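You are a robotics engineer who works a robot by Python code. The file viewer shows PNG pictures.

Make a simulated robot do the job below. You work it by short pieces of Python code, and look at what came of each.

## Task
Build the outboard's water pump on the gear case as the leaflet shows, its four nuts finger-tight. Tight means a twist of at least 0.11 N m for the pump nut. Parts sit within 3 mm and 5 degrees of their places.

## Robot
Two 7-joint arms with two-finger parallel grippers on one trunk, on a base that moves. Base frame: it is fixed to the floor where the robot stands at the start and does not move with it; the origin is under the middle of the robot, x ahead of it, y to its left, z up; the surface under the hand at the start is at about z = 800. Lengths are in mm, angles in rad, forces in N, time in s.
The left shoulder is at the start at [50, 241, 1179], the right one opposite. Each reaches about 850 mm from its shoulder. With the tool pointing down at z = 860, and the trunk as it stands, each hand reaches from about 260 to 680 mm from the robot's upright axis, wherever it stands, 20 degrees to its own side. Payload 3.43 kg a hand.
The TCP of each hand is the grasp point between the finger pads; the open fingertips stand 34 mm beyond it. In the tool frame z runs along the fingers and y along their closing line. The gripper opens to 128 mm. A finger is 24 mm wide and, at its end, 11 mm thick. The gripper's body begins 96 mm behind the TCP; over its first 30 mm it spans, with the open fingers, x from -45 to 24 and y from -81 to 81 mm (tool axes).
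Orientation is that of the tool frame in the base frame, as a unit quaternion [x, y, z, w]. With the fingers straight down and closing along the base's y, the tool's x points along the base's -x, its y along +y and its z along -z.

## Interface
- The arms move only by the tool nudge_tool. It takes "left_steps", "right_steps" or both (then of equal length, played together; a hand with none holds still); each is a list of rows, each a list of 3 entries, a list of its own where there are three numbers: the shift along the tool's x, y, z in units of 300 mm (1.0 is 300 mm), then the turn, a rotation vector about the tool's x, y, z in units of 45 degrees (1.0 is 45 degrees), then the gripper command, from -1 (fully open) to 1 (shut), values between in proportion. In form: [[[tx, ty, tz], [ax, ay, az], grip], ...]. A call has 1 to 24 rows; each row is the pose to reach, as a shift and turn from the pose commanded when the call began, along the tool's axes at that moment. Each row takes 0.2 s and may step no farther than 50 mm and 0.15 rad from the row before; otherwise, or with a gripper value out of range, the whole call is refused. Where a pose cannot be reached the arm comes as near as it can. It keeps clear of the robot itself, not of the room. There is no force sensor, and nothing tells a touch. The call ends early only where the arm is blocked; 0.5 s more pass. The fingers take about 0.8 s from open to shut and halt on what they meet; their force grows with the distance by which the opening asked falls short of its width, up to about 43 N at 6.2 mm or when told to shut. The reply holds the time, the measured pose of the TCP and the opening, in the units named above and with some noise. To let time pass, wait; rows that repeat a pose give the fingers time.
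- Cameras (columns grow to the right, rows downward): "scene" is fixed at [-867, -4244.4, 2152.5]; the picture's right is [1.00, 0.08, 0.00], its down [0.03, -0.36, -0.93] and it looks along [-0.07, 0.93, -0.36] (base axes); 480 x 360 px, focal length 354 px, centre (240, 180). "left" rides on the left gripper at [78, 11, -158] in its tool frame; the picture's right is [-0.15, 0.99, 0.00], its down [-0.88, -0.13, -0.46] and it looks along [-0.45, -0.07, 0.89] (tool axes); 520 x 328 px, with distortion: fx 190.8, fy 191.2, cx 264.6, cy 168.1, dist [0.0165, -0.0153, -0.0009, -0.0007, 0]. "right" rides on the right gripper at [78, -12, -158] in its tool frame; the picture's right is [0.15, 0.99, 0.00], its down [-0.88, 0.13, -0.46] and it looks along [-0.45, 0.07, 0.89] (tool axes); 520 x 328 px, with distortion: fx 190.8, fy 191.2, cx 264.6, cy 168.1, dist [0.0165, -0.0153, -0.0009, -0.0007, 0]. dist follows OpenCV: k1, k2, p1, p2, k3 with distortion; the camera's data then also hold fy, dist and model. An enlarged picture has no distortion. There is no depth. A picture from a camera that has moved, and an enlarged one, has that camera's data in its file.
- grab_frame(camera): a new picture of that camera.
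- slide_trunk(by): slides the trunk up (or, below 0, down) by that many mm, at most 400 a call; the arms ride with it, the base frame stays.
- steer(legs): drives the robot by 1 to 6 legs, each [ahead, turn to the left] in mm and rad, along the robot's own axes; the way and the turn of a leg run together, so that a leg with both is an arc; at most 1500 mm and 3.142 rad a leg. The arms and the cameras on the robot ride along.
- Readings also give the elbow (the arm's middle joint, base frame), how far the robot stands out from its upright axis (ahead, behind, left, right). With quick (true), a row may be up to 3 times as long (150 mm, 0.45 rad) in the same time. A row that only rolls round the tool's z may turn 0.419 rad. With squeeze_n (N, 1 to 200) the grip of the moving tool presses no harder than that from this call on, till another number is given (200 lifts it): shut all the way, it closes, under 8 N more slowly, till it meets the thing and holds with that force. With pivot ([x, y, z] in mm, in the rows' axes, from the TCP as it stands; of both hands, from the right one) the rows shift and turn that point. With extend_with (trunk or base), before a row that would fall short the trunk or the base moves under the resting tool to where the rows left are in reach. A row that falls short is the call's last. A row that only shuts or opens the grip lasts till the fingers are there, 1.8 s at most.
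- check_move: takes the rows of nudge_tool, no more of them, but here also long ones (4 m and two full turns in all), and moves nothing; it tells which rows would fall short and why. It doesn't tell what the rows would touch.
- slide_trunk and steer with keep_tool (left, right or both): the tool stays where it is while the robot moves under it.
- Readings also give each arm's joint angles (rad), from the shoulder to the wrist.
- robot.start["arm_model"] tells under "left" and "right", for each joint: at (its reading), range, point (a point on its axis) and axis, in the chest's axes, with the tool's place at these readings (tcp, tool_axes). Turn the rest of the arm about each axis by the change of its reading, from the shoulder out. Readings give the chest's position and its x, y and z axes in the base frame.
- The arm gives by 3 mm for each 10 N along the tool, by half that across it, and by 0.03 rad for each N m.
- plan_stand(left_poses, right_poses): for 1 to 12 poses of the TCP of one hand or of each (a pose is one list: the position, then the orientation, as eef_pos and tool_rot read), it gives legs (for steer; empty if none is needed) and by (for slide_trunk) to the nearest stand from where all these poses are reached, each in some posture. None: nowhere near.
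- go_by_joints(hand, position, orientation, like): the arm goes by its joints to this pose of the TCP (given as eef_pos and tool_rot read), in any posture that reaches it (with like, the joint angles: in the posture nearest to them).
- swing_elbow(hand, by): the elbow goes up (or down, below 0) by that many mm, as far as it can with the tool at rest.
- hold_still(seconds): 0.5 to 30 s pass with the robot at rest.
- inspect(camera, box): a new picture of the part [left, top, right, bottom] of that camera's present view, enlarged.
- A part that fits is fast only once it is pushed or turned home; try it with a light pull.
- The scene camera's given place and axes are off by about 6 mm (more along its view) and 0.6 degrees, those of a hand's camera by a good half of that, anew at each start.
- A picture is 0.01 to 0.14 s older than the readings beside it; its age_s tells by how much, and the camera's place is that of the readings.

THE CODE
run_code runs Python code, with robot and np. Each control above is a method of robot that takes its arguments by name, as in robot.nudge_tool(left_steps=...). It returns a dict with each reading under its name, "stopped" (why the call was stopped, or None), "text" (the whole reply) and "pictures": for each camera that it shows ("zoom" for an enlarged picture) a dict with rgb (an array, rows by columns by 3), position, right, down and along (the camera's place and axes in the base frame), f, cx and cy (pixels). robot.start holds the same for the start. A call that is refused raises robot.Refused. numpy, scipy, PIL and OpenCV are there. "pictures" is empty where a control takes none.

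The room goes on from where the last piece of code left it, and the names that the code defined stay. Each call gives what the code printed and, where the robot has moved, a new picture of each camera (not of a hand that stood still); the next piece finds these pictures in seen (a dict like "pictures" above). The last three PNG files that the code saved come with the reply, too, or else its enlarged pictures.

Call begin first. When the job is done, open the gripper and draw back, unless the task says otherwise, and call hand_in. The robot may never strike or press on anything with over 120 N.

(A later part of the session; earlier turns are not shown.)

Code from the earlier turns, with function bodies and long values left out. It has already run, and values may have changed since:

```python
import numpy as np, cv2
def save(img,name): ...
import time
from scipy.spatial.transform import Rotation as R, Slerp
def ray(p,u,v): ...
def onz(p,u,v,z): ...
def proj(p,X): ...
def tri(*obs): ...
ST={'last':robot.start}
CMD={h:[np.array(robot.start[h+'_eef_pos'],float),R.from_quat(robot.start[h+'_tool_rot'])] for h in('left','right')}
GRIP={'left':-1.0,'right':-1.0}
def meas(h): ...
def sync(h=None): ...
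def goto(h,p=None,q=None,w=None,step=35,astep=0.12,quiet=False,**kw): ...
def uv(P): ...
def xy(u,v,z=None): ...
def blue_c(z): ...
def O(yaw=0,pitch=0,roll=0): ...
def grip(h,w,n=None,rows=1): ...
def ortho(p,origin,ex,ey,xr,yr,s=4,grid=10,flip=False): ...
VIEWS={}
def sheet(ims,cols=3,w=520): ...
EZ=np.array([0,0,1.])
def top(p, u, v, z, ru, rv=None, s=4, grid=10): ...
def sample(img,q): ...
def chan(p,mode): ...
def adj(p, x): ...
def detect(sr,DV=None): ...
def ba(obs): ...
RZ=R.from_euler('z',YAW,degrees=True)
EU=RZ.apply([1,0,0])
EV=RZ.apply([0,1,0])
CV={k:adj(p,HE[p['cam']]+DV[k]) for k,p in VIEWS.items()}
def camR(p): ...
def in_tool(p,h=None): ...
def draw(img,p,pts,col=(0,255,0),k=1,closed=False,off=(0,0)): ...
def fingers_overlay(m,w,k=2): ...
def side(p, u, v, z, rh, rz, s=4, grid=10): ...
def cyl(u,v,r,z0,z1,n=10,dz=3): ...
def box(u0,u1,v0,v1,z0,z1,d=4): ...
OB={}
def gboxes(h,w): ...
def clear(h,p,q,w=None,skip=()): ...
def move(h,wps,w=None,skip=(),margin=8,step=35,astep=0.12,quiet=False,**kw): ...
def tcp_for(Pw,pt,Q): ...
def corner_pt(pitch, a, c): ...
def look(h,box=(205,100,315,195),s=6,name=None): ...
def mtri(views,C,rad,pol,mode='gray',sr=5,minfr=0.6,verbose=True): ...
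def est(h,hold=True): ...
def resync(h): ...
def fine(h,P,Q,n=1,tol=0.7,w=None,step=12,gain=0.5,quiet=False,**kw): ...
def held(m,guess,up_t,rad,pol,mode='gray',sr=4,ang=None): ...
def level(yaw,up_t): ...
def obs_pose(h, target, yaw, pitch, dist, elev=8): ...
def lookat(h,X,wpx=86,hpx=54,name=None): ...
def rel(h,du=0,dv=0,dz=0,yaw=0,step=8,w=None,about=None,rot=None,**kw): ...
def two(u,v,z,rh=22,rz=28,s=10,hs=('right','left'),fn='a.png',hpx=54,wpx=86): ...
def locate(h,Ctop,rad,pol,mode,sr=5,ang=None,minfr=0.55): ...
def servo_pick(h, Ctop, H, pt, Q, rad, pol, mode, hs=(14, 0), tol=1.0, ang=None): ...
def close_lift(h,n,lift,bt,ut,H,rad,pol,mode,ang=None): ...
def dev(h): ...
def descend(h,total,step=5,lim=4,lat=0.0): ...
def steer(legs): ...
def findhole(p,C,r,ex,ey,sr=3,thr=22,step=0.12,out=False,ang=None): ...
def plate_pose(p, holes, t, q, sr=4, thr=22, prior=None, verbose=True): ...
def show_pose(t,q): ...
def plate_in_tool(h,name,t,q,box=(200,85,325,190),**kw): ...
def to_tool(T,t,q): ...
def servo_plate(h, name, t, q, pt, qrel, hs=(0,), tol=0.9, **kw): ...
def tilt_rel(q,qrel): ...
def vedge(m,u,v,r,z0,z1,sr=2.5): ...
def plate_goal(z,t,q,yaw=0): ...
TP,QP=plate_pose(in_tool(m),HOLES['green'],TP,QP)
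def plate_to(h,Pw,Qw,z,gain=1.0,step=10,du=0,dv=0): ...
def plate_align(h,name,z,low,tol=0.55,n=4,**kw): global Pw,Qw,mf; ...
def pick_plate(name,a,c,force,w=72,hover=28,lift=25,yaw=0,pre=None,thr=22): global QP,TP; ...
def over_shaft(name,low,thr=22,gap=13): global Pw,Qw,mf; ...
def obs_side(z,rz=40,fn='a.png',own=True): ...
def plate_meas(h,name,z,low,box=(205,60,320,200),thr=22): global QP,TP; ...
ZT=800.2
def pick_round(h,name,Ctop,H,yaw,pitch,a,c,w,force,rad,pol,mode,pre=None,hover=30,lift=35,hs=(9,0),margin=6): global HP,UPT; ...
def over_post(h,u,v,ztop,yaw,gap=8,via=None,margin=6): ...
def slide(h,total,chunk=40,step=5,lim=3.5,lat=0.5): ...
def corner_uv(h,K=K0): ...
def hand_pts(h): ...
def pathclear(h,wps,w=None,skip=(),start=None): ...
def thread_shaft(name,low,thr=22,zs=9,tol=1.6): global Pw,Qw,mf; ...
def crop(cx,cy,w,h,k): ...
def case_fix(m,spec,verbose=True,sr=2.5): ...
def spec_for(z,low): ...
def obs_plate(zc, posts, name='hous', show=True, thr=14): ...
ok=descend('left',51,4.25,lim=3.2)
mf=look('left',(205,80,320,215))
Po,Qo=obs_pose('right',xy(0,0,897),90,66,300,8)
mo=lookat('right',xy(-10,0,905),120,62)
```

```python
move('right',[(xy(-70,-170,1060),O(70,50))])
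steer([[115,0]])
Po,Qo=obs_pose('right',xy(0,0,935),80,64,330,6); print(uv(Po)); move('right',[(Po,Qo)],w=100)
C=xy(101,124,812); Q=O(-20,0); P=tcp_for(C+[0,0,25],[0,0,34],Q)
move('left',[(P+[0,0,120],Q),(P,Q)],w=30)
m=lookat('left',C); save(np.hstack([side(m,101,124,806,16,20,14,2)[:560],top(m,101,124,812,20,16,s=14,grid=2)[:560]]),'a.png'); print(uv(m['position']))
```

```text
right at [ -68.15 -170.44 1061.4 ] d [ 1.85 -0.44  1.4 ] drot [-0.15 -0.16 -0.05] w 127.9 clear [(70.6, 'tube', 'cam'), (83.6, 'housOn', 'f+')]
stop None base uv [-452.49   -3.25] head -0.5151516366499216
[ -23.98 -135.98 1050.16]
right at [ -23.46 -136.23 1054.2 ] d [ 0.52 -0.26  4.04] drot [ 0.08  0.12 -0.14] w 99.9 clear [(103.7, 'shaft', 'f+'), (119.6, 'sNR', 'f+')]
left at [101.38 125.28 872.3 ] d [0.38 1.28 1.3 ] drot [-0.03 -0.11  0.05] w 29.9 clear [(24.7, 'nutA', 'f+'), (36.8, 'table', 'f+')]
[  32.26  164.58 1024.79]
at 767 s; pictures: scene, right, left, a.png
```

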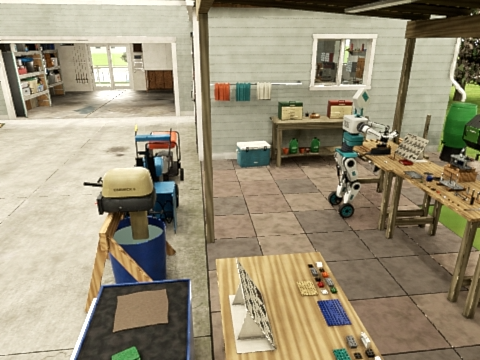

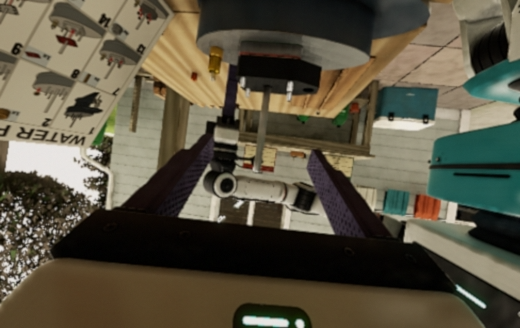

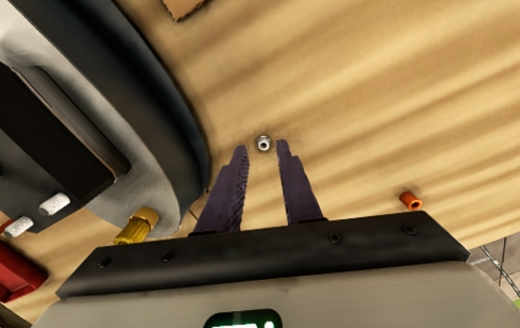

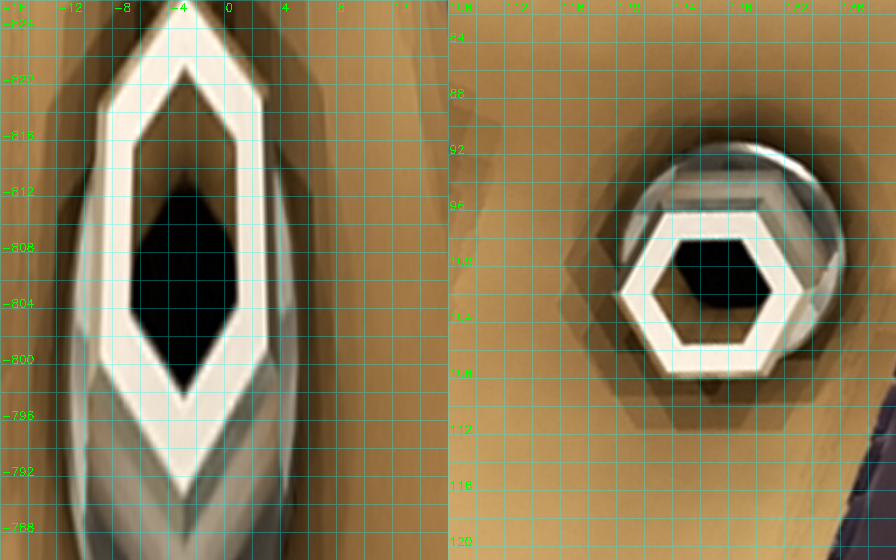

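```python
def findhex(p,C,ex=None,ey=None,sr=3,afs=(7.5,11.4),angs=None,step=0.1):
    ex=EU if ex is None else ex; ey=EV if ey is None else ey; C=np.array(C,float)
    E=sr+9; xs=np.arange(-E,E+1e-6,step); X,Y=np.meshgrid(xs,xs)
    q=proj(p,C+X.reshape(-1,1)*ex+Y.reshape(-1,1)*ey).reshape(X.shape+(2,)).astype(np.float32)
    im=cv2.GaussianBlur(cv2.remap(p['rgb'],q[...,0],q[...,1],cv2.INTER_LINEAR).astype(np.float32).mean(2),(0,0),1.2)
    gy,gx=np.gradient(im,step); k=(np.hypot(gx,gy)+1e-3)**-0.6; gx*=k; gy*=k; n=int(8/step); best=None
    def score(a):
        S=0
        for j in range(6):
            t=np.radians(a+60*j); nx,ny=np.cos(t),np.sin(t); G=np.abs(gx*nx+gy*ny)-0.7*np.abs(-gx*ny+gy*nx); Kk=np.zeros((2*n+1,2*n+1),np.float32)
            for af in afs:
                for s in np.linspace(-0.24,0.24,11)*af:
                    x=n+(af/2*nx-s*ny)/step; y=n+(af/2*ny+s*nx)/step; i,jj=int(y),int(x); aa,bb=y-i,x-jj
                    Kk[i,jj]+=(1-aa)*(1-bb);Kk[i+1,jj]+=aa*(1-bb);Kk[i,jj+1]+=(1-aa)*bb;Kk[i+1,jj+1]+=aa*bb
            S=S+cv2.filter2D(G.astype(np.float32),-1,Kk)
        S=np.where(np.hypot(X,Y)<=sr,S/(66*len(afs)),-9); i,j=np.unravel_index(S.argmax(),S.shape); return S[i,j],a,xs[j],xs[i]
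    best=max(score(a) for a in (np.arange(0,60,4.) if angs is None else angs)); best=max(score(a) for a in best[1]+np.arange(-3,3.1,1))
    return C+best[2]*ex+best[3]*ey,(best[1]+30)%60-30,float(best[0])   # angle: direction of a flat's normal from ex toward ey
HN=10.0
def nut_servo(h,C,Q,pt,hs=(8,0),tol=0.8):
    C=np.array(C,float)
    for k,dz in enumerate(list(hs)+[0,0,None]):
        m=lookat(h,C); X,a,sc=findhex(m,C,sr=4); T=m['T']; dzr=(meas(h)[0][2]-T[0][2])/2
        o,d=ray(m,*proj(m,X)); o=o+[0,0,dzr]; X=o+d*(C[2]-o[2])/d[2]; Pt=T[0]+[0,0,dzr]; B=X-[0,0,HN]; e=B-(Pt+T[1].apply(pt))
        yv=RZ.inv().apply(T[1].apply([0,1,0])); da=(a-np.degrees(np.arctan2(yv[1],yv[0]))+30)%60-30
        print(' nut',uv(X),'flat',a,'score %.1f'%sc,'to go',RZ.inv().apply(e),'turn %.1f'%da)
        if sc<1.5: raise RuntimeError('nut not found')
        if dz is None or (k>=len(hs) and np.linalg.norm(e[:2])<tol and abs(e[2])<0.8 and abs(da)<4): break
        ea=(Q*T[1].inv()).as_rotvec()*[0.7,0.7,0]; Qn=R.from_euler('z',da,degrees=True)*R.from_rotvec(ea)*CMD[h][1]; Q=R.from_euler('z',da,degrees=True)*R.from_rotvec((Q*T[1].inv()).as_rotvec()*[1,1,0])*T[1]
        goto(h,CMD[h][0]+CMD[h][1].apply(pt)-Qn.apply(pt)+e*[0.85,0.85,1]+[0,0,dz],Qn,step=8,quiet=True)
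    return m,T[1].inv().apply(B-Pt),T[1].inv().apply(EZ)
def nut_held(h,bt,ut):
    m=look(h,(220,120,306,174)); ex=np.cross([0,1,0],ut); ex/=np.linalg.norm(ex); ey=np.cross(ut,ex)
    X,a,sc=findhex(in_tool(m),bt+HN*ut,ex,ey,3,afs=(7.5,)); print(' held top',X,'ang',a,'score %.1f'%sc,'w',m['w']); return m,X-HN*ut
C=xy(102.4,126.6,ZT+HN)
m,bt,ut=nut_servo('left',C,O(-30,0),np.array([0,0,34+3.2]))
print(grip('left',0,25,rows=2)); m1,_=nut_held('left',bt,ut); rel('left',0,0,25); m2,HP=nut_held('left',bt,ut); UPT=ut; print(bt,HP,UPT)
save(np.hstack([m1['rgb'][:320,100:420],m2['rgb'][:320,100:420]]),'a.png'); del OB['nutA']
```

```text
nut [102.25 126.58 810.2 ] flat 1.0 score 9.7 to go [  1.69   0.72 -35.25] turn -9.1
 nut [102.52 125.33 810.2 ] flat 1.0 score 9.8 to go [-0.27 -0.15 -5.55] turn -0.1
 nut [102.49 125.09 810.2 ] flat 1.0 score 10.2 to go [ 0.7   0.56 -0.84] turn 0.4
 nut [102.39 123.96 810.2 ] flat 1.0 score 10.1 to go [-0.47  0.02  0.09] turn -0.1
13.9
 held top [ 0.38  0.09 27.11] ang -30.0 score 10.3 w 13.9
left at [100.73 125.1  862.5 ] d [-1.94  0.28  0.14] drot [ 0.1  -0.28 -0.11] w 13.9
 held top [ 0.38  0.09 27.11] ang -30.0 score 9.7 w 13.9
[ 0.42 -0.21 37.1 ] [ 0.42 -0.01 37.11] [-0.    0.01 -1.  ]
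at 775 s; pictures: scene, left, a.png
```

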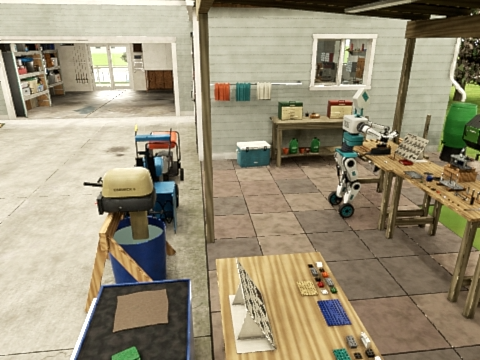

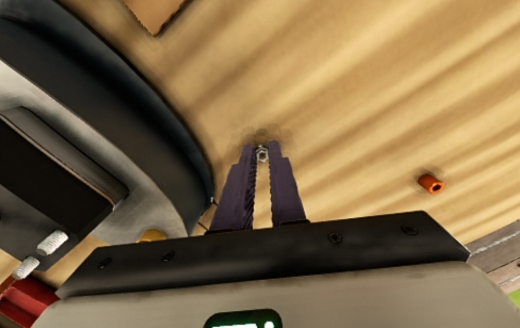

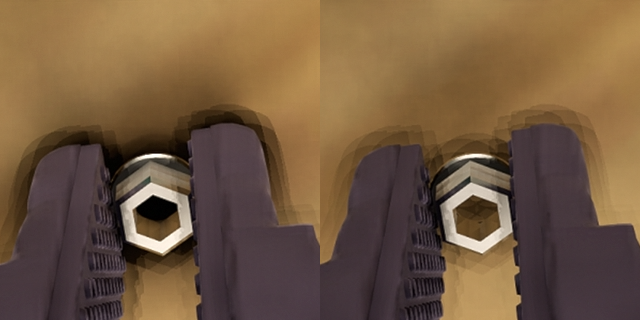

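```python
def vert(yaw): return O(yaw,0)
Q=level(-90,UPT); Pa=tcp_for(xy(-36,20,940+8),HP,Q)
move('left',[(xy(100,125,1010),CMD['left'][1]),(xy(-36,90,1030),Q),(Pa+[0,0,25],Q)],step=30)
fine('left',Pa+[0,0,6],Q,gain=0.3); fine('left',Pa,Q,gain=0.3)
ml=lookat('left',xy(-36,20,945)); mr=lookat('right',xy(-36,20,945))
save(np.hstack([side(mr,-36,20,945,18,20,16,2),top(ml,-36,20,940,20,18,s=16,grid=2)]),'a.png'); print(uv(mr['position']),uv(ml['position']))
```

```text
left at [ -39.87   22.9  1010.3 ] d [-3.52  3.17  0.19] drot [ 0.17 -0.09 -0.01] w 13.9 clear [(15.1, 'shaft', 'f+root'), (36.1, 'sNL', 'f-')]
fine left err [-3.2   1.05  0.57] [ 0.1  -0.04  0.04]
fine left err [-2.63  0.73 -0.86] [0.14 0.05 0.  ]
[ -42.37 -308.46 1051.96] [ -27.74   97.17 1137.  ]
at 783 s; pictures: scene, left, a.png
```

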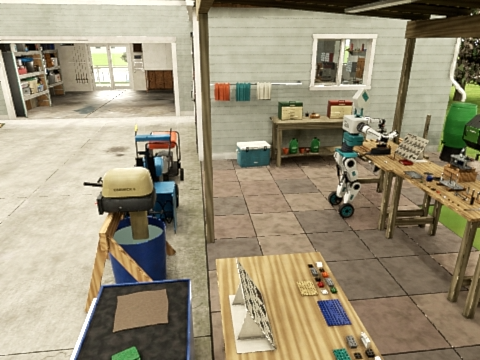

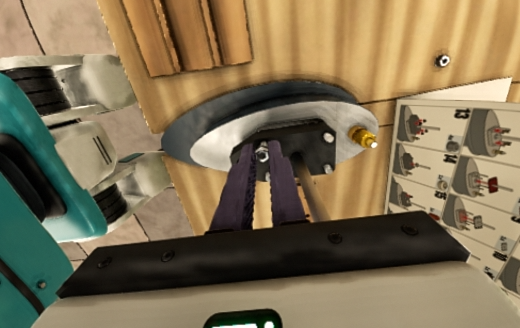

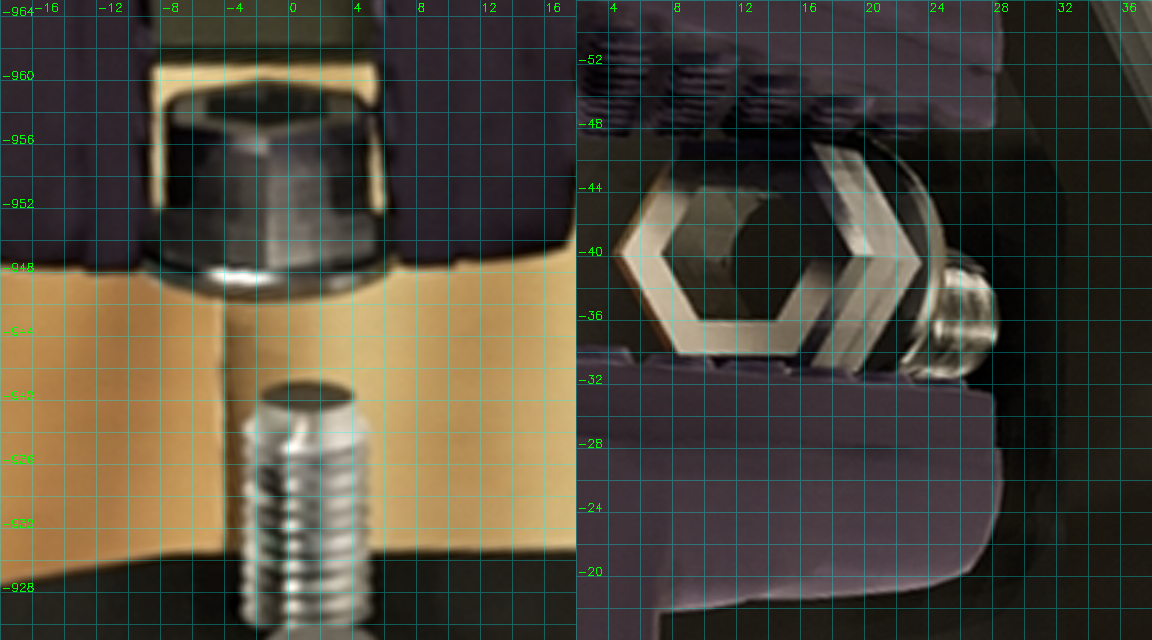

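```python
def nutview(u,v,z=942,own='left',obs='right',s=14,rz=16):
    mr=lookat(obs,xy(u,v,z)); ml=lookat(own,xy(u,v,z))
    return np.hstack([side(mr,u,v,z,14,rz,s,2),top(ml,u,v,z+6,rz,14,s=s,grid=2)])
rel('left',2.7,-0.2,-5,step=3); a=nutview(-36,20)
descend('left',8,2,lim=2.2); b=nutview(-36,20)
save(np.hstack([a,b]),'a.png')
```

```text
left at [-35.74  19.61 979.8 ] d [-1.31 -0.14 -0.05] drot [ 0.05 -0.01 -0.01] w 13.9
 down 2.0 z 978.7 dev [-0.7  0.6  0.8] [ 0.1 -0.  -0. ]
 down 4.0 z 976.8 dev [ 0.4 -0.7  0.9] [ 0.1 -0.   0. ]
 down 6.0 z 975.6 dev [0.2 0.1 1.8] [ 0.1 -0.   0. ]
 down 8.0 z 975.0 dev [-0.3  0.2  3.2] [ 0.1 -0.   0. ]
 lagging: stop
at 789 s; pictures: scene, left, a.png
```

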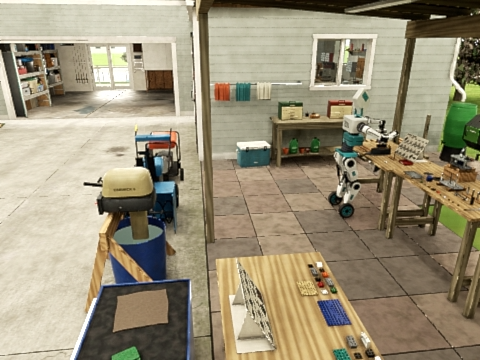

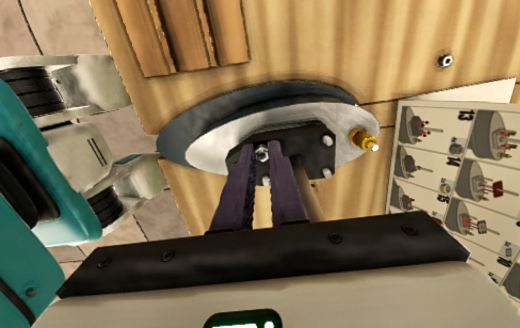

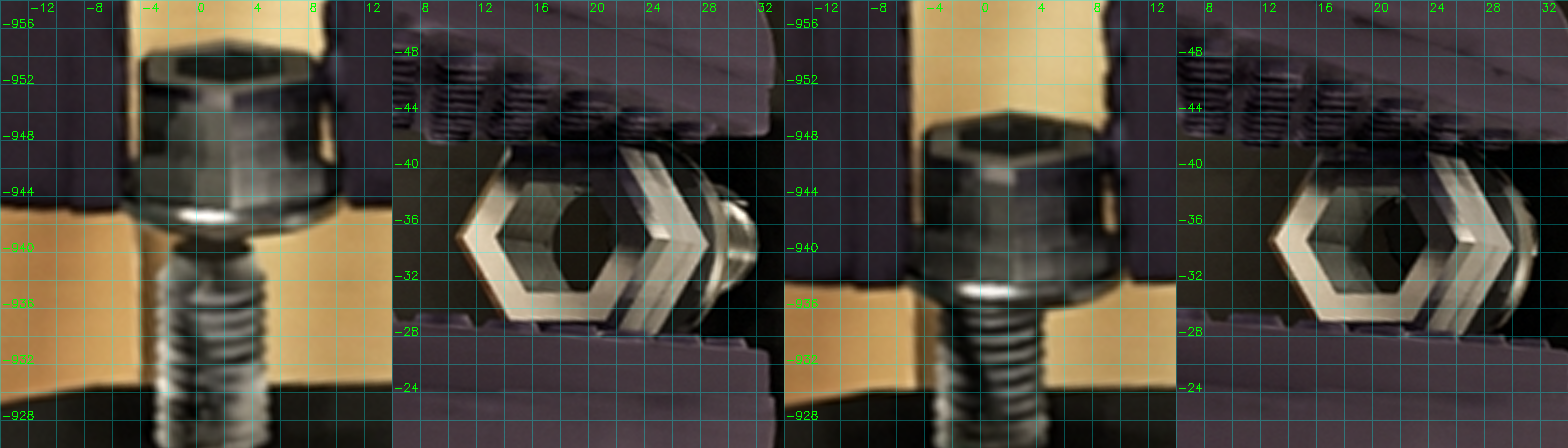

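```python
def yaw_of(h):
    x=RZ.inv().apply(CMD[h][1].apply([-1,0,0])); return np.degrees(np.arctan2(x[1],x[0]))
def roll(h,deg,rate=0.3):
    # deg>0: clockwise seen from above (tool z points down)
    left=deg
    while abs(left)>1e-6:
        d=float(np.clip(left,-170,170)); n=int(np.ceil(abs(np.radians(d))/rate))
        rows=[[[0,0,0],[0,0,d*(i+1)/n/45],GRIP[h]] for i in range(n)]
        r=robot.nudge_tool(**{h+'_steps':rows}); ST['last']=r; CMD[h][1]=CMD[h][1]*R.from_euler('z',d,degrees=True); left-=d
        extra=[l for l in r['text'].split('\n') if 'short' in l or 'block' in l]
        if r['stopped'] or extra: print(r['stopped'],extra); sync(h); raise RuntimeError('roll stopped')
    return r
def upright(h,about=(0,0,34)):
    P,Q=CMD[h]; p,q=est(h); zt=q.apply([0,0,1]); Rr=R.from_rotvec(np.cross(zt,-EZ)); c=P+Q.apply(about); Qn=Rr*Q
    goto(h,c-Qn.apply(about),Qn,quiet=True)
def nut_z(obs,u,v,guess):
    pass
rel('left',-1.0,0,0.7); upright('left'); dev('left'); print(ST['last']['left_joint angles'],yaw_of('left'))
roll('left',-160); dev('left'); print(ST['last']['left_joint angles'])
roll('left',160); dev('left'); a=nutview(-36,20)
roll('left',150); dev('left'); print(ST['last']['left_joint angles'],ST['last']['left_gripper_width']); b=nutview(-36,20)
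save(np.hstack([a,b]),'a.png')
```

```text
left at [-34.64  20.51 974.3 ] d [0.79 0.76 1.75] drot [0.14 0.06 0.15] w 13.9
left pos [-35.24  19.94 972.29] dev [-0.17  0.12 -0.26] rot [ 0.11 -0.17  0.16]
[1.454, 0.325, -1.417, 1.74, 1.48, -1.7, -0.157] -89.99850693964933
left pos [-35.47  20.08 972.64] dev [-0.4   0.26  0.09] rot [ 0.   0.1 -0.1]
[1.463, 0.328, -1.435, 1.74, 1.489, -1.681, 2.628]
left pos [-35.44  20.3  972.48] dev [-0.37  0.49 -0.07] rot [ 0.25  0.34 -0.26]
left pos [-35.37  19.76 972.88] dev [-0.3  -0.05  0.34] rot [ 0.03 -0.03 -0.1 ]
[1.522, 0.333, -1.491, 1.738, 1.538, -1.637, -2.779] 13.9
at 801 s; pictures: scene, left, a.png
```

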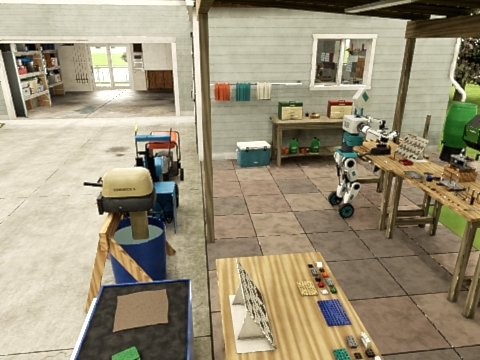

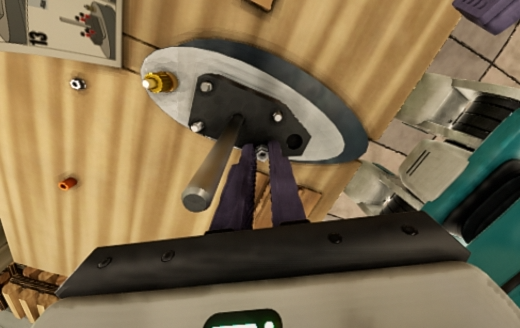

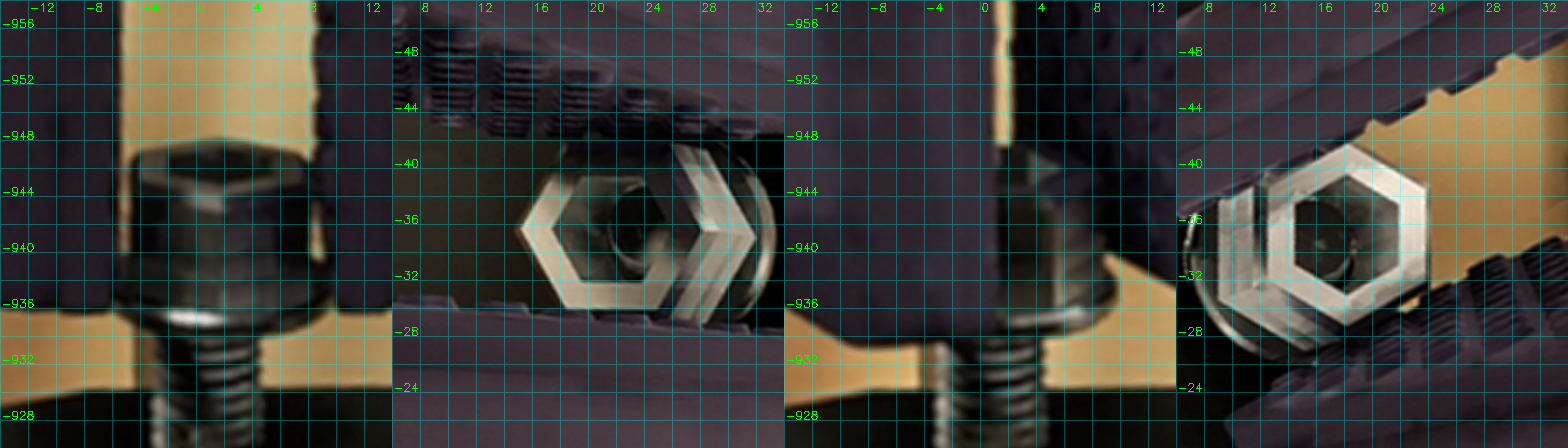

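```python
roll('left',-30); print(yaw_of('left'),clear('left',CMD['left'][0]-[0,0,9],CMD['left'][1],14))
descend('left',10,2,lim=2.2); a=nutview(-36,20,938)
save(a,'a.png')
```

```text
150.00149146362392 [(2.5, 'housOn', 'f-'), (2.9, 'sNL', 'f+'), (10.4, 'shaft', 'body'), (14.3, 'sNR', 'f+')]
 down 2.0 z 971.0 dev [-0.4  0.8  0.4] [-0.1 -0.1 -0.2]
 down 4.0 z 968.5 dev [-1.1  1.1 -0. ] [-0.1  0.  -0.2]
 down 6.0 z 968.5 dev [-1.1  1.1  2. ] [-0.1  0.  -0.2]
 down 8.0 z 968.5 dev [-1.1  1.1  3.9] [ 0.  -0.  -0.1]
 lagging: stop
at 807 s; pictures: scene, left, a.png
```

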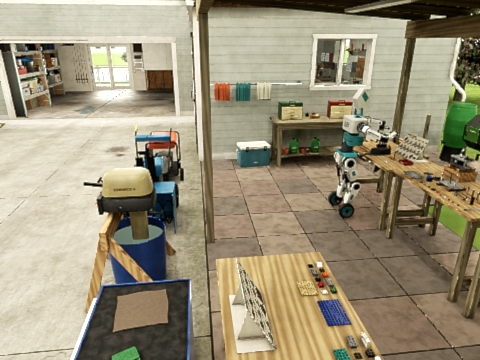

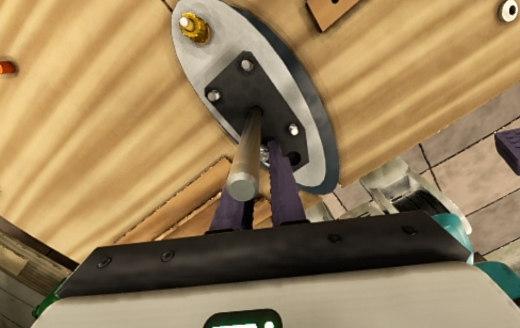

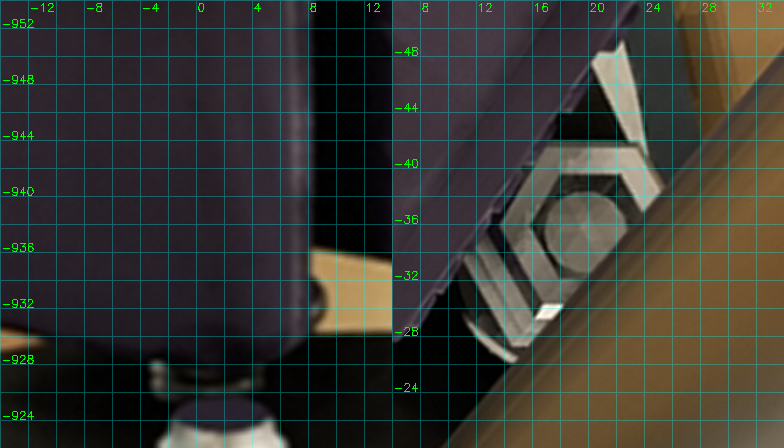

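```python
rel('left',-0.6,0.6,1.5); roll('left',-30); dev('left'); roll('left',60,0.2); dev('left'); print(ST['last']['left_gripper_width'])
rel('left',0,0,5,step=2); dev('left')
a=nutview(-36,20,936)
rel('left',0,0,-3,step=2); dev('left')
save(a,'a.png')
```

```text
left at [-35.27  20.44 968.5 ] d [0.4  0.02 2.45] drot [-0.06 -0.07 -0.1 ] w 13.9
left pos [-35.18  20.56 968.43] dev [0.49 0.15 2.38] rot [-0.26 -0.26 -0.04]
left pos [-35.45  19.07 967.68] dev [ 0.22 -1.34  1.63] rot [-0.02 -0.   -0.32]
12.4
left at [-35.61  18.77 966.7 ] d [ 0.06 -1.65 -4.35] drot [-0.23  0.16 -0.39] w 12.4
left pos [-35.77  19.88 967.57] dev [-0.11 -0.54 -3.47] rot [-0.26  0.09 -0.42]
left at [-35.61  18.77 966.7 ] d [ 0.06 -1.65 -1.35] drot [-0.3   0.07 -0.39] w 12.4
left pos [-35.78  19.86 967.54] dev [-0.11 -0.56 -0.51] rot [-0.21  0.13 -0.41]
at 815 s; pictures: scene, left, a.png
```

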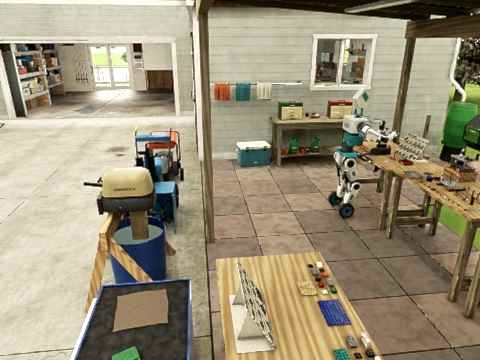

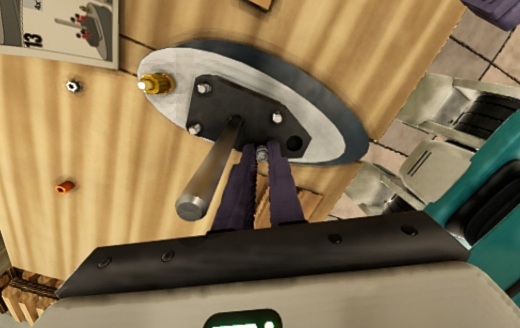

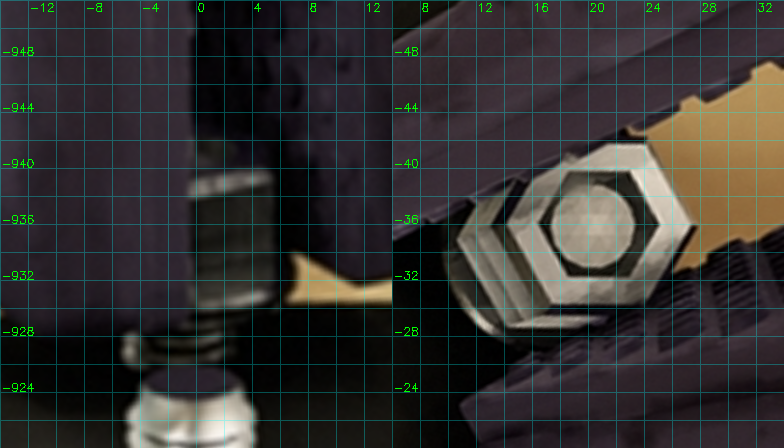

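```python
def stroke(h,n=25,deg=60,wo=20):
    grip(h,wo); roll(h,-deg); w0=grip(h,0,n); roll(h,deg,0.27); return w0,ST['last'][h+'_gripper_width']
def nut_height(obs,u,v,h,lift=16,s=14):
    grip(h,20); goto(h,CMD[h][0]+[0,0,lift],step=8,quiet=True)
    m=lookat(obs,xy(u,v,935)); im=side(m,u,v,935,14,14,s,2)
    goto(h,CMD[h][0]-[0,0,lift],step=6,quiet=True); return im
a=nut_height('right',-36,20,'left'); t0=time.time()
for i in range(6): print(stroke('left'),end=' ')
print(time.time()-t0); dev('left'); b=nut_height('right',-36,20,'left')
save(np.hstack([a,b]),'a.png')
```

```text
(12.6, 12.5) (12.2, 12.2) (12.2, 12.2) (12.5, 12.4) (12.5, 12.4) (12.2, 12.2) 17.919137477874756
left pos [-35.53  20.69 968.6 ] dev [0.13 0.27 0.55] rot [-0.29  0.15 -0.25]
at 846 s; pictures: scene, left, a.png
```

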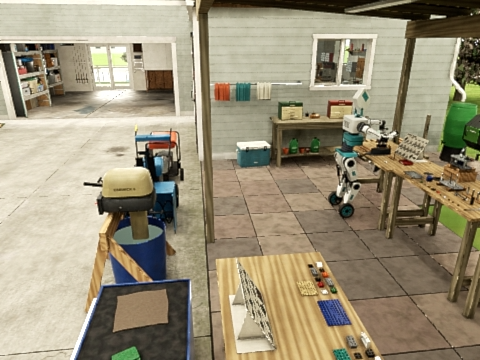

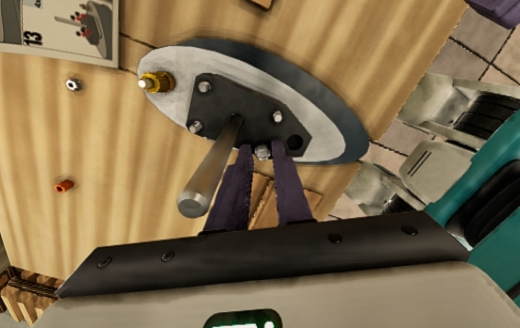

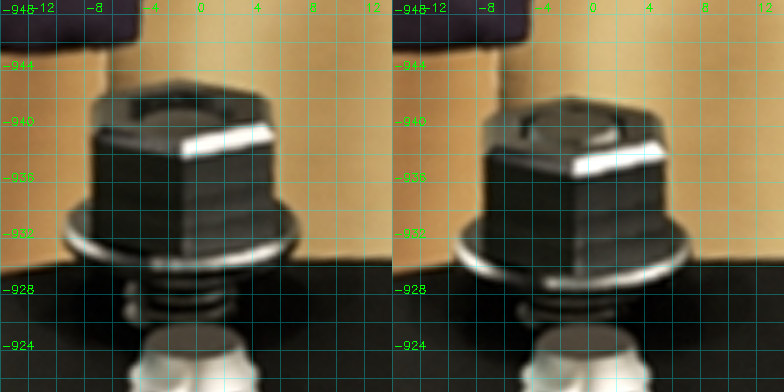

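```python
def run_down(h,nmax,zmin,n=25,dz=0.21):
    acc=0
    for i in range(nmax):
        acc+=dz
        if acc>0.8 and CMD[h][0][2]-acc>zmin-0.4:
            grip(h,20); goto(h,CMD[h][0]-[0,0,acc],quiet=True); acc=0
        grip(h,20); roll(h,-60); w0=grip(h,0,n); roll(h,30,0.27); w1=ST['last'][h+'_gripper_width']; roll(h,30,0.27); w2=ST['last'][h+'_gripper_width']
        print((w0,w1,w2),end=' ')
        if max(w1,w2)>13.3 and w0<13.0: print('cams at stroke',i+1); return True
    return False
rel('left',0,0,-1.2)
print(run_down('left',20,965.0)); dev('left'); b=nut_height('right',-36,20,'left'); save(b,'a.png')
```

```text
left at [-35.6   20.81 967.8 ] d [0.06 0.39 0.95] drot [-0.39  0.13 -0.23] w 20.2
(12.1, 12.0, 12.0) (12.3, 12.3, 12.3) (12.3, 12.3, 12.3) (12.3, 12.3, 12.3) (12.6, 12.5, 12.5) (12.4, 12.4, 12.4) (12.2, 12.1, 12.1) (12.5, 12.4, 12.4) (12.2, 12.1, 12.1) (12.7, 12.6, 12.6) (12.6, 12.2, 12.2) (12.4, 12.3, 12.3) (12.4, 12.4, 12.4) (12.4, 12.4, 12.4) (12.1, 12.1, 12.1) (12.0, 11.9, 11.9) (12.0, 12.0, 12.0) (12.7, 12.5, 13.2) (13.0, 13.4, 13.0) (12.9, 13.7, 13.1) cams at stroke 20
True
left pos [-36.38  21.28 966.16] dev [-0.71  0.86  1.  ] rot [-0.48  0.02 -0.11]
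at 948 s; pictures: scene, left, a.png
```

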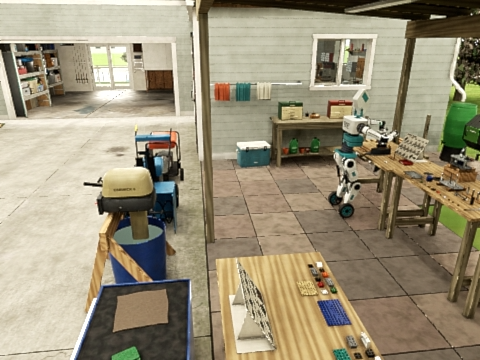

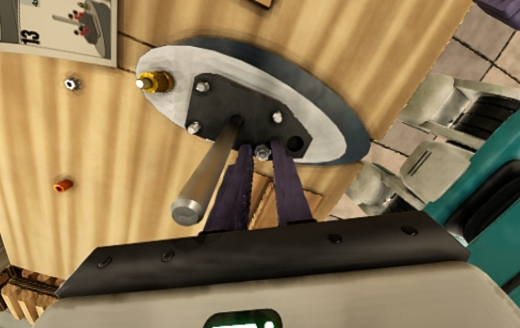

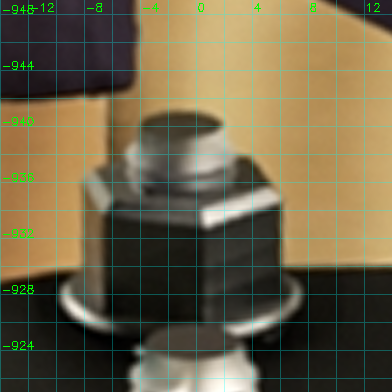

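```python
def nut_angle(h,u,v,z=936.6):
    m=lookat(h,xy(u,v,z)); X,a,sc=findhex(m,xy(u,v,z),sr=2.5,afs=(11.4,)); return a,round(sc,1),uv(X),m
def snug(h,u,v,n,deg=60):
    a0=nut_angle(h,u,v); grip(h,20); roll(h,-deg); w=[grip(h,0,n)]
    for i in range(4): roll(h,deg/4,0.15); w.append(ST['last'][h+'_gripper_width'])
    grip(h,20); a1=nut_angle(h,u,v); print('n',n,'w',w,'angle',a0[:3],'->',a1[:3]); return a1[3]
m=snug('left',-36,20,25); m=snug('left',-36,20,36); m=snug('left',-36,20,36)
save(top(m,-36,20,936.6,12,s=16,grid=0),'a.png')
```

```text
n 25 w [13.1, 13.7, 13.4, 12.6, 12.5] angle (np.float64(11.0), 7.4, array([-37.2,  20. , 936.6])) -> (np.float64(3.0), 7.1, array([-36.4,  20.5, 936.6]))
n 36 w [12.4, 12.9, 13.7, 13.6, 12.4] angle (np.float64(3.0), 7.1, array([-36.4,  20.5, 936.6])) -> (np.float64(-6.0), 7.5, array([-36.7,  20. , 936.6]))
n 36 w [12.4, 13.1, 13.7, 13.7, 12.6] angle (np.float64(-6.0), 7.7, array([-36.8,  20. , 936.6])) -> (np.float64(-6.0), 7.5, array([-35.9,  19.8, 936.6]))
at 971 s; pictures: scene, a.png
```

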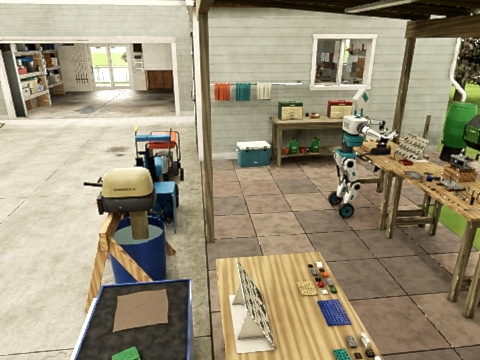

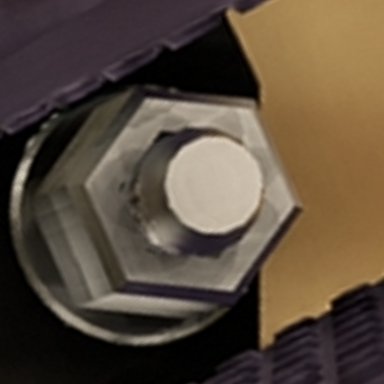

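```python
def nut_servo(h,C,Q,pt,hs=(8,0),tol=0.8,off=30,minsc=3):
    # off=30: close along the drawn corners, where the pads were found to sit flat
    C=np.array(C,float)
    for k,dz in enumerate(list(hs)+[0,0,None]):
        m=lookat(h,C); X,a,sc=findhex(m,C,sr=4 if k else 7); T=m['T']; dzr=(meas(h)[0][2]-T[0][2])/2
        o,d=ray(m,*proj(m,X)); o=o+[0,0,dzr]; X=o+d*(C[2]-o[2])/d[2]; Pt=T[0]+[0,0,dzr]; B=X-[0,0,HN]; e=B-(Pt+T[1].apply(pt))
        yv=RZ.inv().apply(T[1].apply([0,1,0])); da=(a+off-np.degrees(np.arctan2(yv[1],yv[0]))+30)%60-30
        print(' nut',uv(X),'flat',a,'score %.1f'%sc,'to go',RZ.inv().apply(e),'turn %.1f'%da)
        if sc<minsc: save(top(m,*uv(C),16,s=14,grid=2),'a.png'); raise RuntimeError('nut not found')
        C=X
        if dz is None or (k>=len(hs) and np.linalg.norm(e[:2])<tol and abs(e[2])<0.8 and abs(da)<4): break
        ea=(Q*T[1].inv()).as_rotvec()*[0.7,0.7,0]; Qn=R.from_euler('z',da,degrees=True)*R.from_rotvec(ea)*CMD[h][1]; Q=R.from_euler('z',da,degrees=True)*R.from_rotvec((Q*T[1].inv()).as_rotvec()*[1,1,0])*T[1]
        goto(h,CMD[h][0]+CMD[h][1].apply(pt)-Qn.apply(pt)+e*[0.85,0.85,1]+[0,0,dz],Qn,step=8,quiet=True)
    return m,T[1].inv().apply(B-Pt),T[1].inv().apply(EZ)
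HN=9.6
def pick_nut(h,u,v,yaw,pre,z0=None):
    global HP,UPT
    C=xy(u,v,(z0 or ZT)+HN); Q=O(yaw,0); P=tcp_for(C+[0,0,22],[0,0,34],Q)
    move(h,pre+[(P+[0,0,110],Q),(P,Q)],w=30)
    m,bt,ut=nut_servo(h,C,Q,np.array([0,0,34+3.2]))
    print('w',grip(h,0,25,rows=2)); m1,_=nut_held(h,bt,ut); rel(h,0,0,25); m2,HP=nut_held(h,bt,ut); UPT=ut
    save(np.hstack([m1['rgb'][:320,100:420],m2['rgb'][:320,100:420]]),'a.png')
rel('left',0,0,45,step=10); OB['nNL']=cyl(-36,20,8.3,927,937)
roll('left',-150); print(yaw_of('left'),ST['last']['left_joint angles'])
print(uv(tri((CV['L0'],*proj(CV['L0'],onz(VIEWS['L0'],*proj(VIEWS['L0'],xy(-160,527,810)),810))),(CV['L6'],*proj(CV['L6'],xy(-160,527,810))))[0]))
for k in('L0','L6'): X,a,sc=findhex(CV[k],xy(-158,520,809.8),sr=12); print(k,uv(X),a,sc)
```

```text
left at [ -34.11   20.61 1010.1 ] d [ 1.55  0.19 -0.07] drot [0.11 0.05 0.13] w 19.4
-89.99850693964935 [1.567, 0.33, -1.414, 1.73, 1.599, -1.717, -0.154]
[-160.01  526.99  809.97]
L0 [-155.7  531.7  809.8] 3.0 2.859194755554199
L6 [-155.6  531.7  809.8] 15.0 3.927812099456787
at 974 s; pictures: scene, left
```

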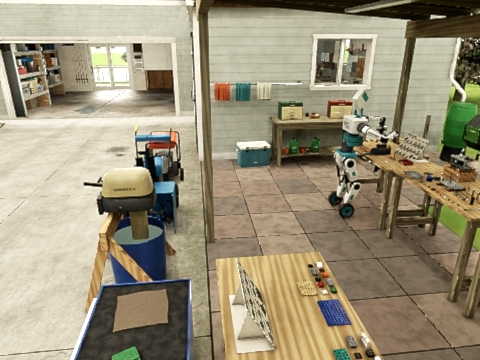

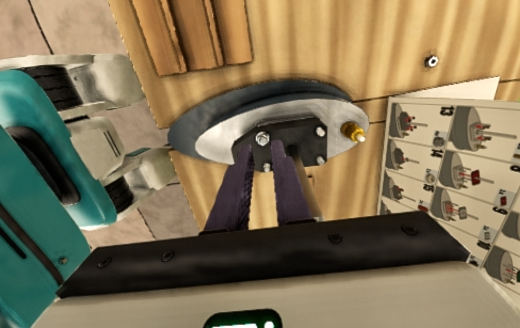

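```python
pick_nut('left',-155.7,531.7,0,[(xy(-40,110,1040),CMD['left'][1]),(xy(-100,380,1020),O(-20,0))])
```

```text
left at [-153.03  531.82  862.2 ] d [ 2.67  0.12 -3.6 ] drot [-0.13 -0.1  -0.09] w 29.9 clear [(15.3, 'shaft', 'f+root'), (31.6, 'table', 'f+')]
 nut [-155.81  534.92  809.8 ] flat 16.0 score 8.3 to go [ -3.62   2.77 -25.49] turn 16.3
 nut [-154.91  535.85  809.8 ] flat 15.0 score 8.8 to go [ 0.25  0.22 -8.81] turn -1.3
 nut [-155.2   534.12  809.8 ] flat 15.0 score 9.2 to go [ 0.73  0.21 -0.19] turn 0.1
w 12.4
 held top [-0.85  0.01 27.79] ang 0.0 score 9.4 w 12.4
left at [-157.98  533.54  861.8 ] d [ 0.41 -0.68 -2.7 ] drot [-0.05 -0.03 -0.14] w 12.4
 held top [-0.85  0.01 27.79] ang 0.0 score 8.3 w 12.4
at 987 s; pictures: scene, left, a.png
```

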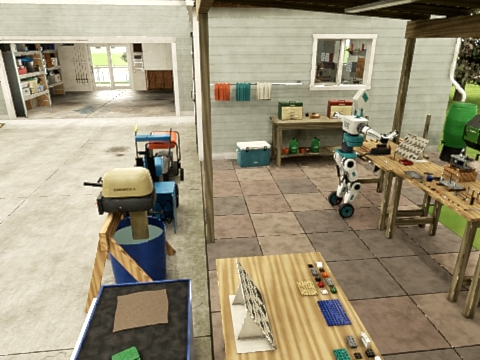

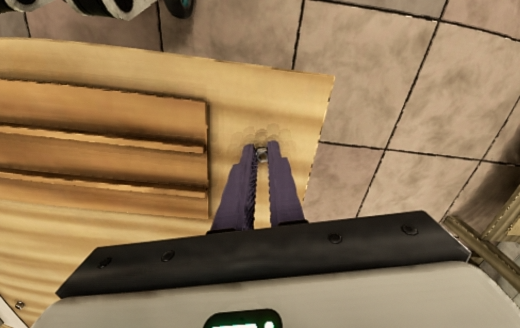

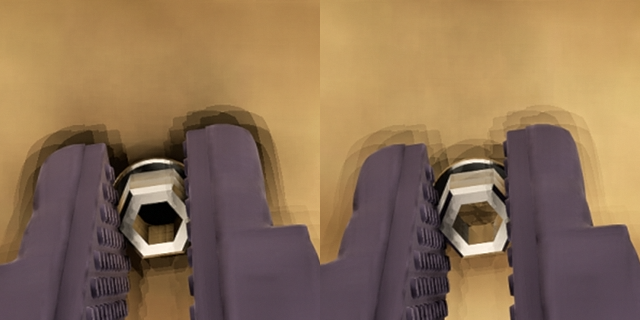

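```python
Po,Qo=obs_pose('right',xy(0,0,935),80,64,360,6); move('right',[(Po,Qo)],w=100)
def nut_over(h,u,v,yaw,via,gap=6):
    Q=O(yaw,0); Pa=tcp_for(xy(u,v,940+gap),HP,Q)
    move(h,via+[(Pa+[0,0,30],Q)],step=30)
    fine(h,Pa+[0,0,8],Q,gain=0.5,n=2); fine(h,Pa,Q,gain=0.3)
def nut_check(u,v,own='left',obs='right',z=944):
    mr=lookat(obs,xy(u,v,z)); ml=lookat(own,xy(u,v,z),86,70)
    a=side(mr,u,v,z,14,16,14,2); b=side(ml,u,v,z-4,14,32,7,2); b=cv2.resize(b,(392,448))
    for m in(mr,ml):
        d=uv(xy(u,v,z))-uv(m['position']); az=np.arctan2(d[1],d[0]); print(m['cam'],'right=(%.2f,%.2f)'%(np.sin(az),-np.cos(az)),'tan elev %.2f'%(-d[2]/np.hypot(*d[:2])))
    return np.hstack([a,b])
nut_over('left',36,-20,-105,[(xy(-120,450,1050),CMD['left'][1]),(xy(45,90,1150),O(-90,0)),(xy(50,-28,1150),O(-105,0))],gap=9)
save(nut_check(36,-20),'a.png')
```

```text
right at [ -27.73 -163.84 1059.3 ] d [ 1.14 -0.1  -1.12] drot [ 0.21  0.21 -0.16] w 99.9 clear [(120.7, 'shaft', 'f-'), (133.2, 'sNR', 'f+')]
left at [  36.06  -17.29 1015.7 ] d [-0.15  1.88 -0.69] drot [-0.16  0.04  0.06] w 12.4 clear [(17.1, 'shaft', 'f-root'), (42.4, 'sFR', 'f-')]
fine left err [-0.04  0.33 -0.45] [-0.17 -0.04  0.03]
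fine left err [1.09 0.8  0.22] [-0.2   0.02  0.04]
right right=(0.97,-0.26) tan elev 0.35
left right=(-0.91,0.41) tan elev 2.40
at 999 s; pictures: scene, right, left, a.png
```

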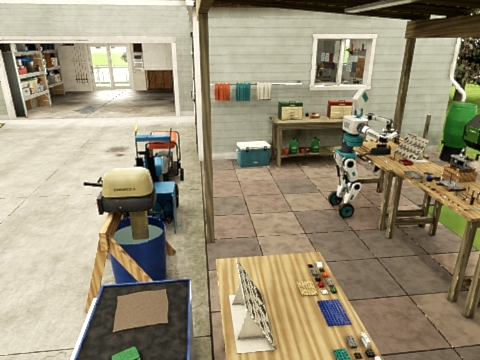

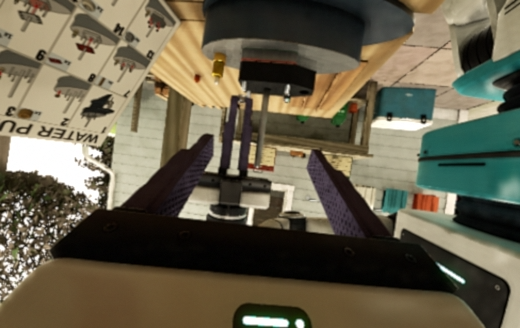

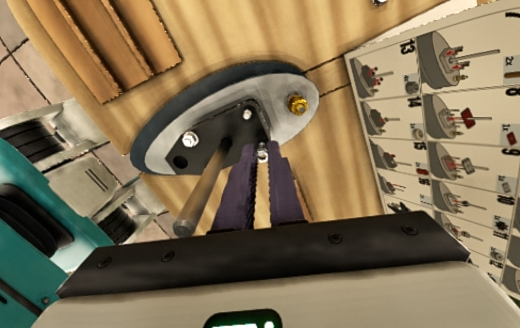

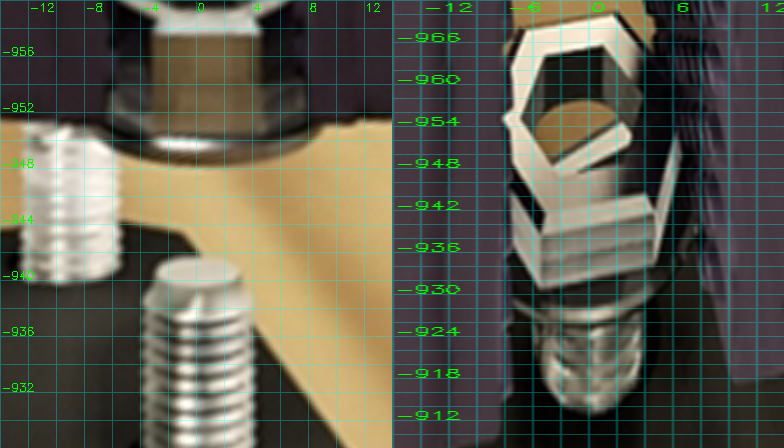

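```python
rel('left',-1.25,-1.2,-6,step=3)
descend('left',7.5,2.5,lim=2.2)
save(nut_check(36,-20,z=940),'a.png')
```

```text
left at [ 36.71 -20.58 980.  ] d [ 1.43 -0.46 -0.45] drot [-0.1   0.03  0.04] w 12.4
 down 2.5 z 977.9 dev [ 0.6 -0.2 -0.1] [-0.1 -0.   0. ]
 down 5.0 z 978.0 dev [-0.5 -0.8  2.6] [-0.1 -0.2 -0. ]
 lagging: stop
right right=(0.97,-0.26) tan elev 0.36
left right=(-0.91,0.40) tan elev 2.44
at 1003 s; pictures: scene, left, a.png
```

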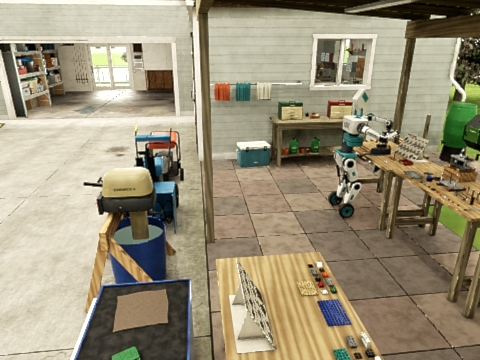

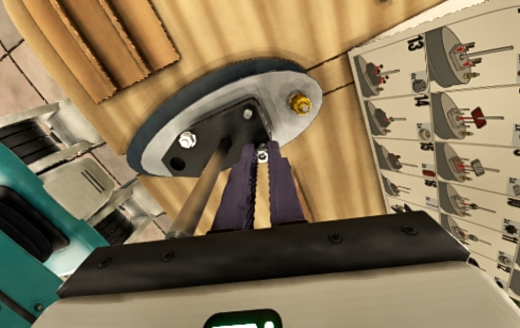

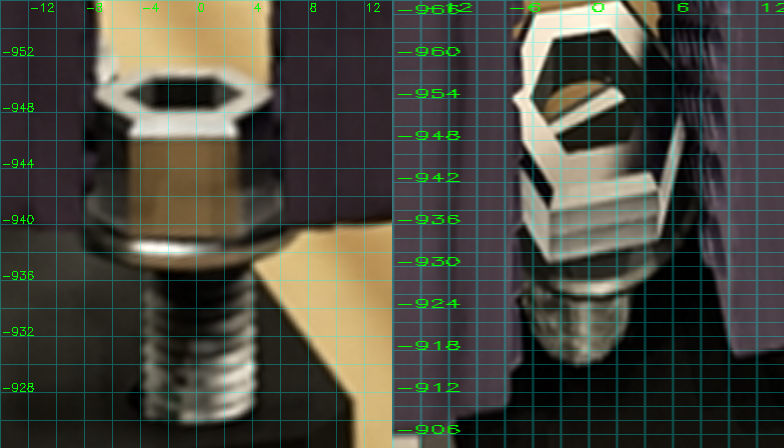

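```python
rel('left',1.1,0.5,2.5); descend('left',6,2,lim=2.2)
save(nut_check(36,-20,z=940),'a.png')
```

```text
left at [ 35.4 -19.5 978.4] d [-0.98  0.12  0.45] drot [-0.1   0.03  0.04] w 12.4
 down 2.0 z 976.5 dev [-2.2 -0.9  0.6] [-0.  -0.1  0. ]
 down 4.0 z 974.5 dev [-0.8  0.4  0.5] [-0.1 -0.1  0.1]
 down 6.0 z 973.1 dev [-0.1 -0.4  1.2] [-0.  -0.1  0. ]
right right=(0.97,-0.26) tan elev 0.36
left right=(-0.91,0.41) tan elev 2.38
at 1007 s; pictures: scene, left, a.png
```

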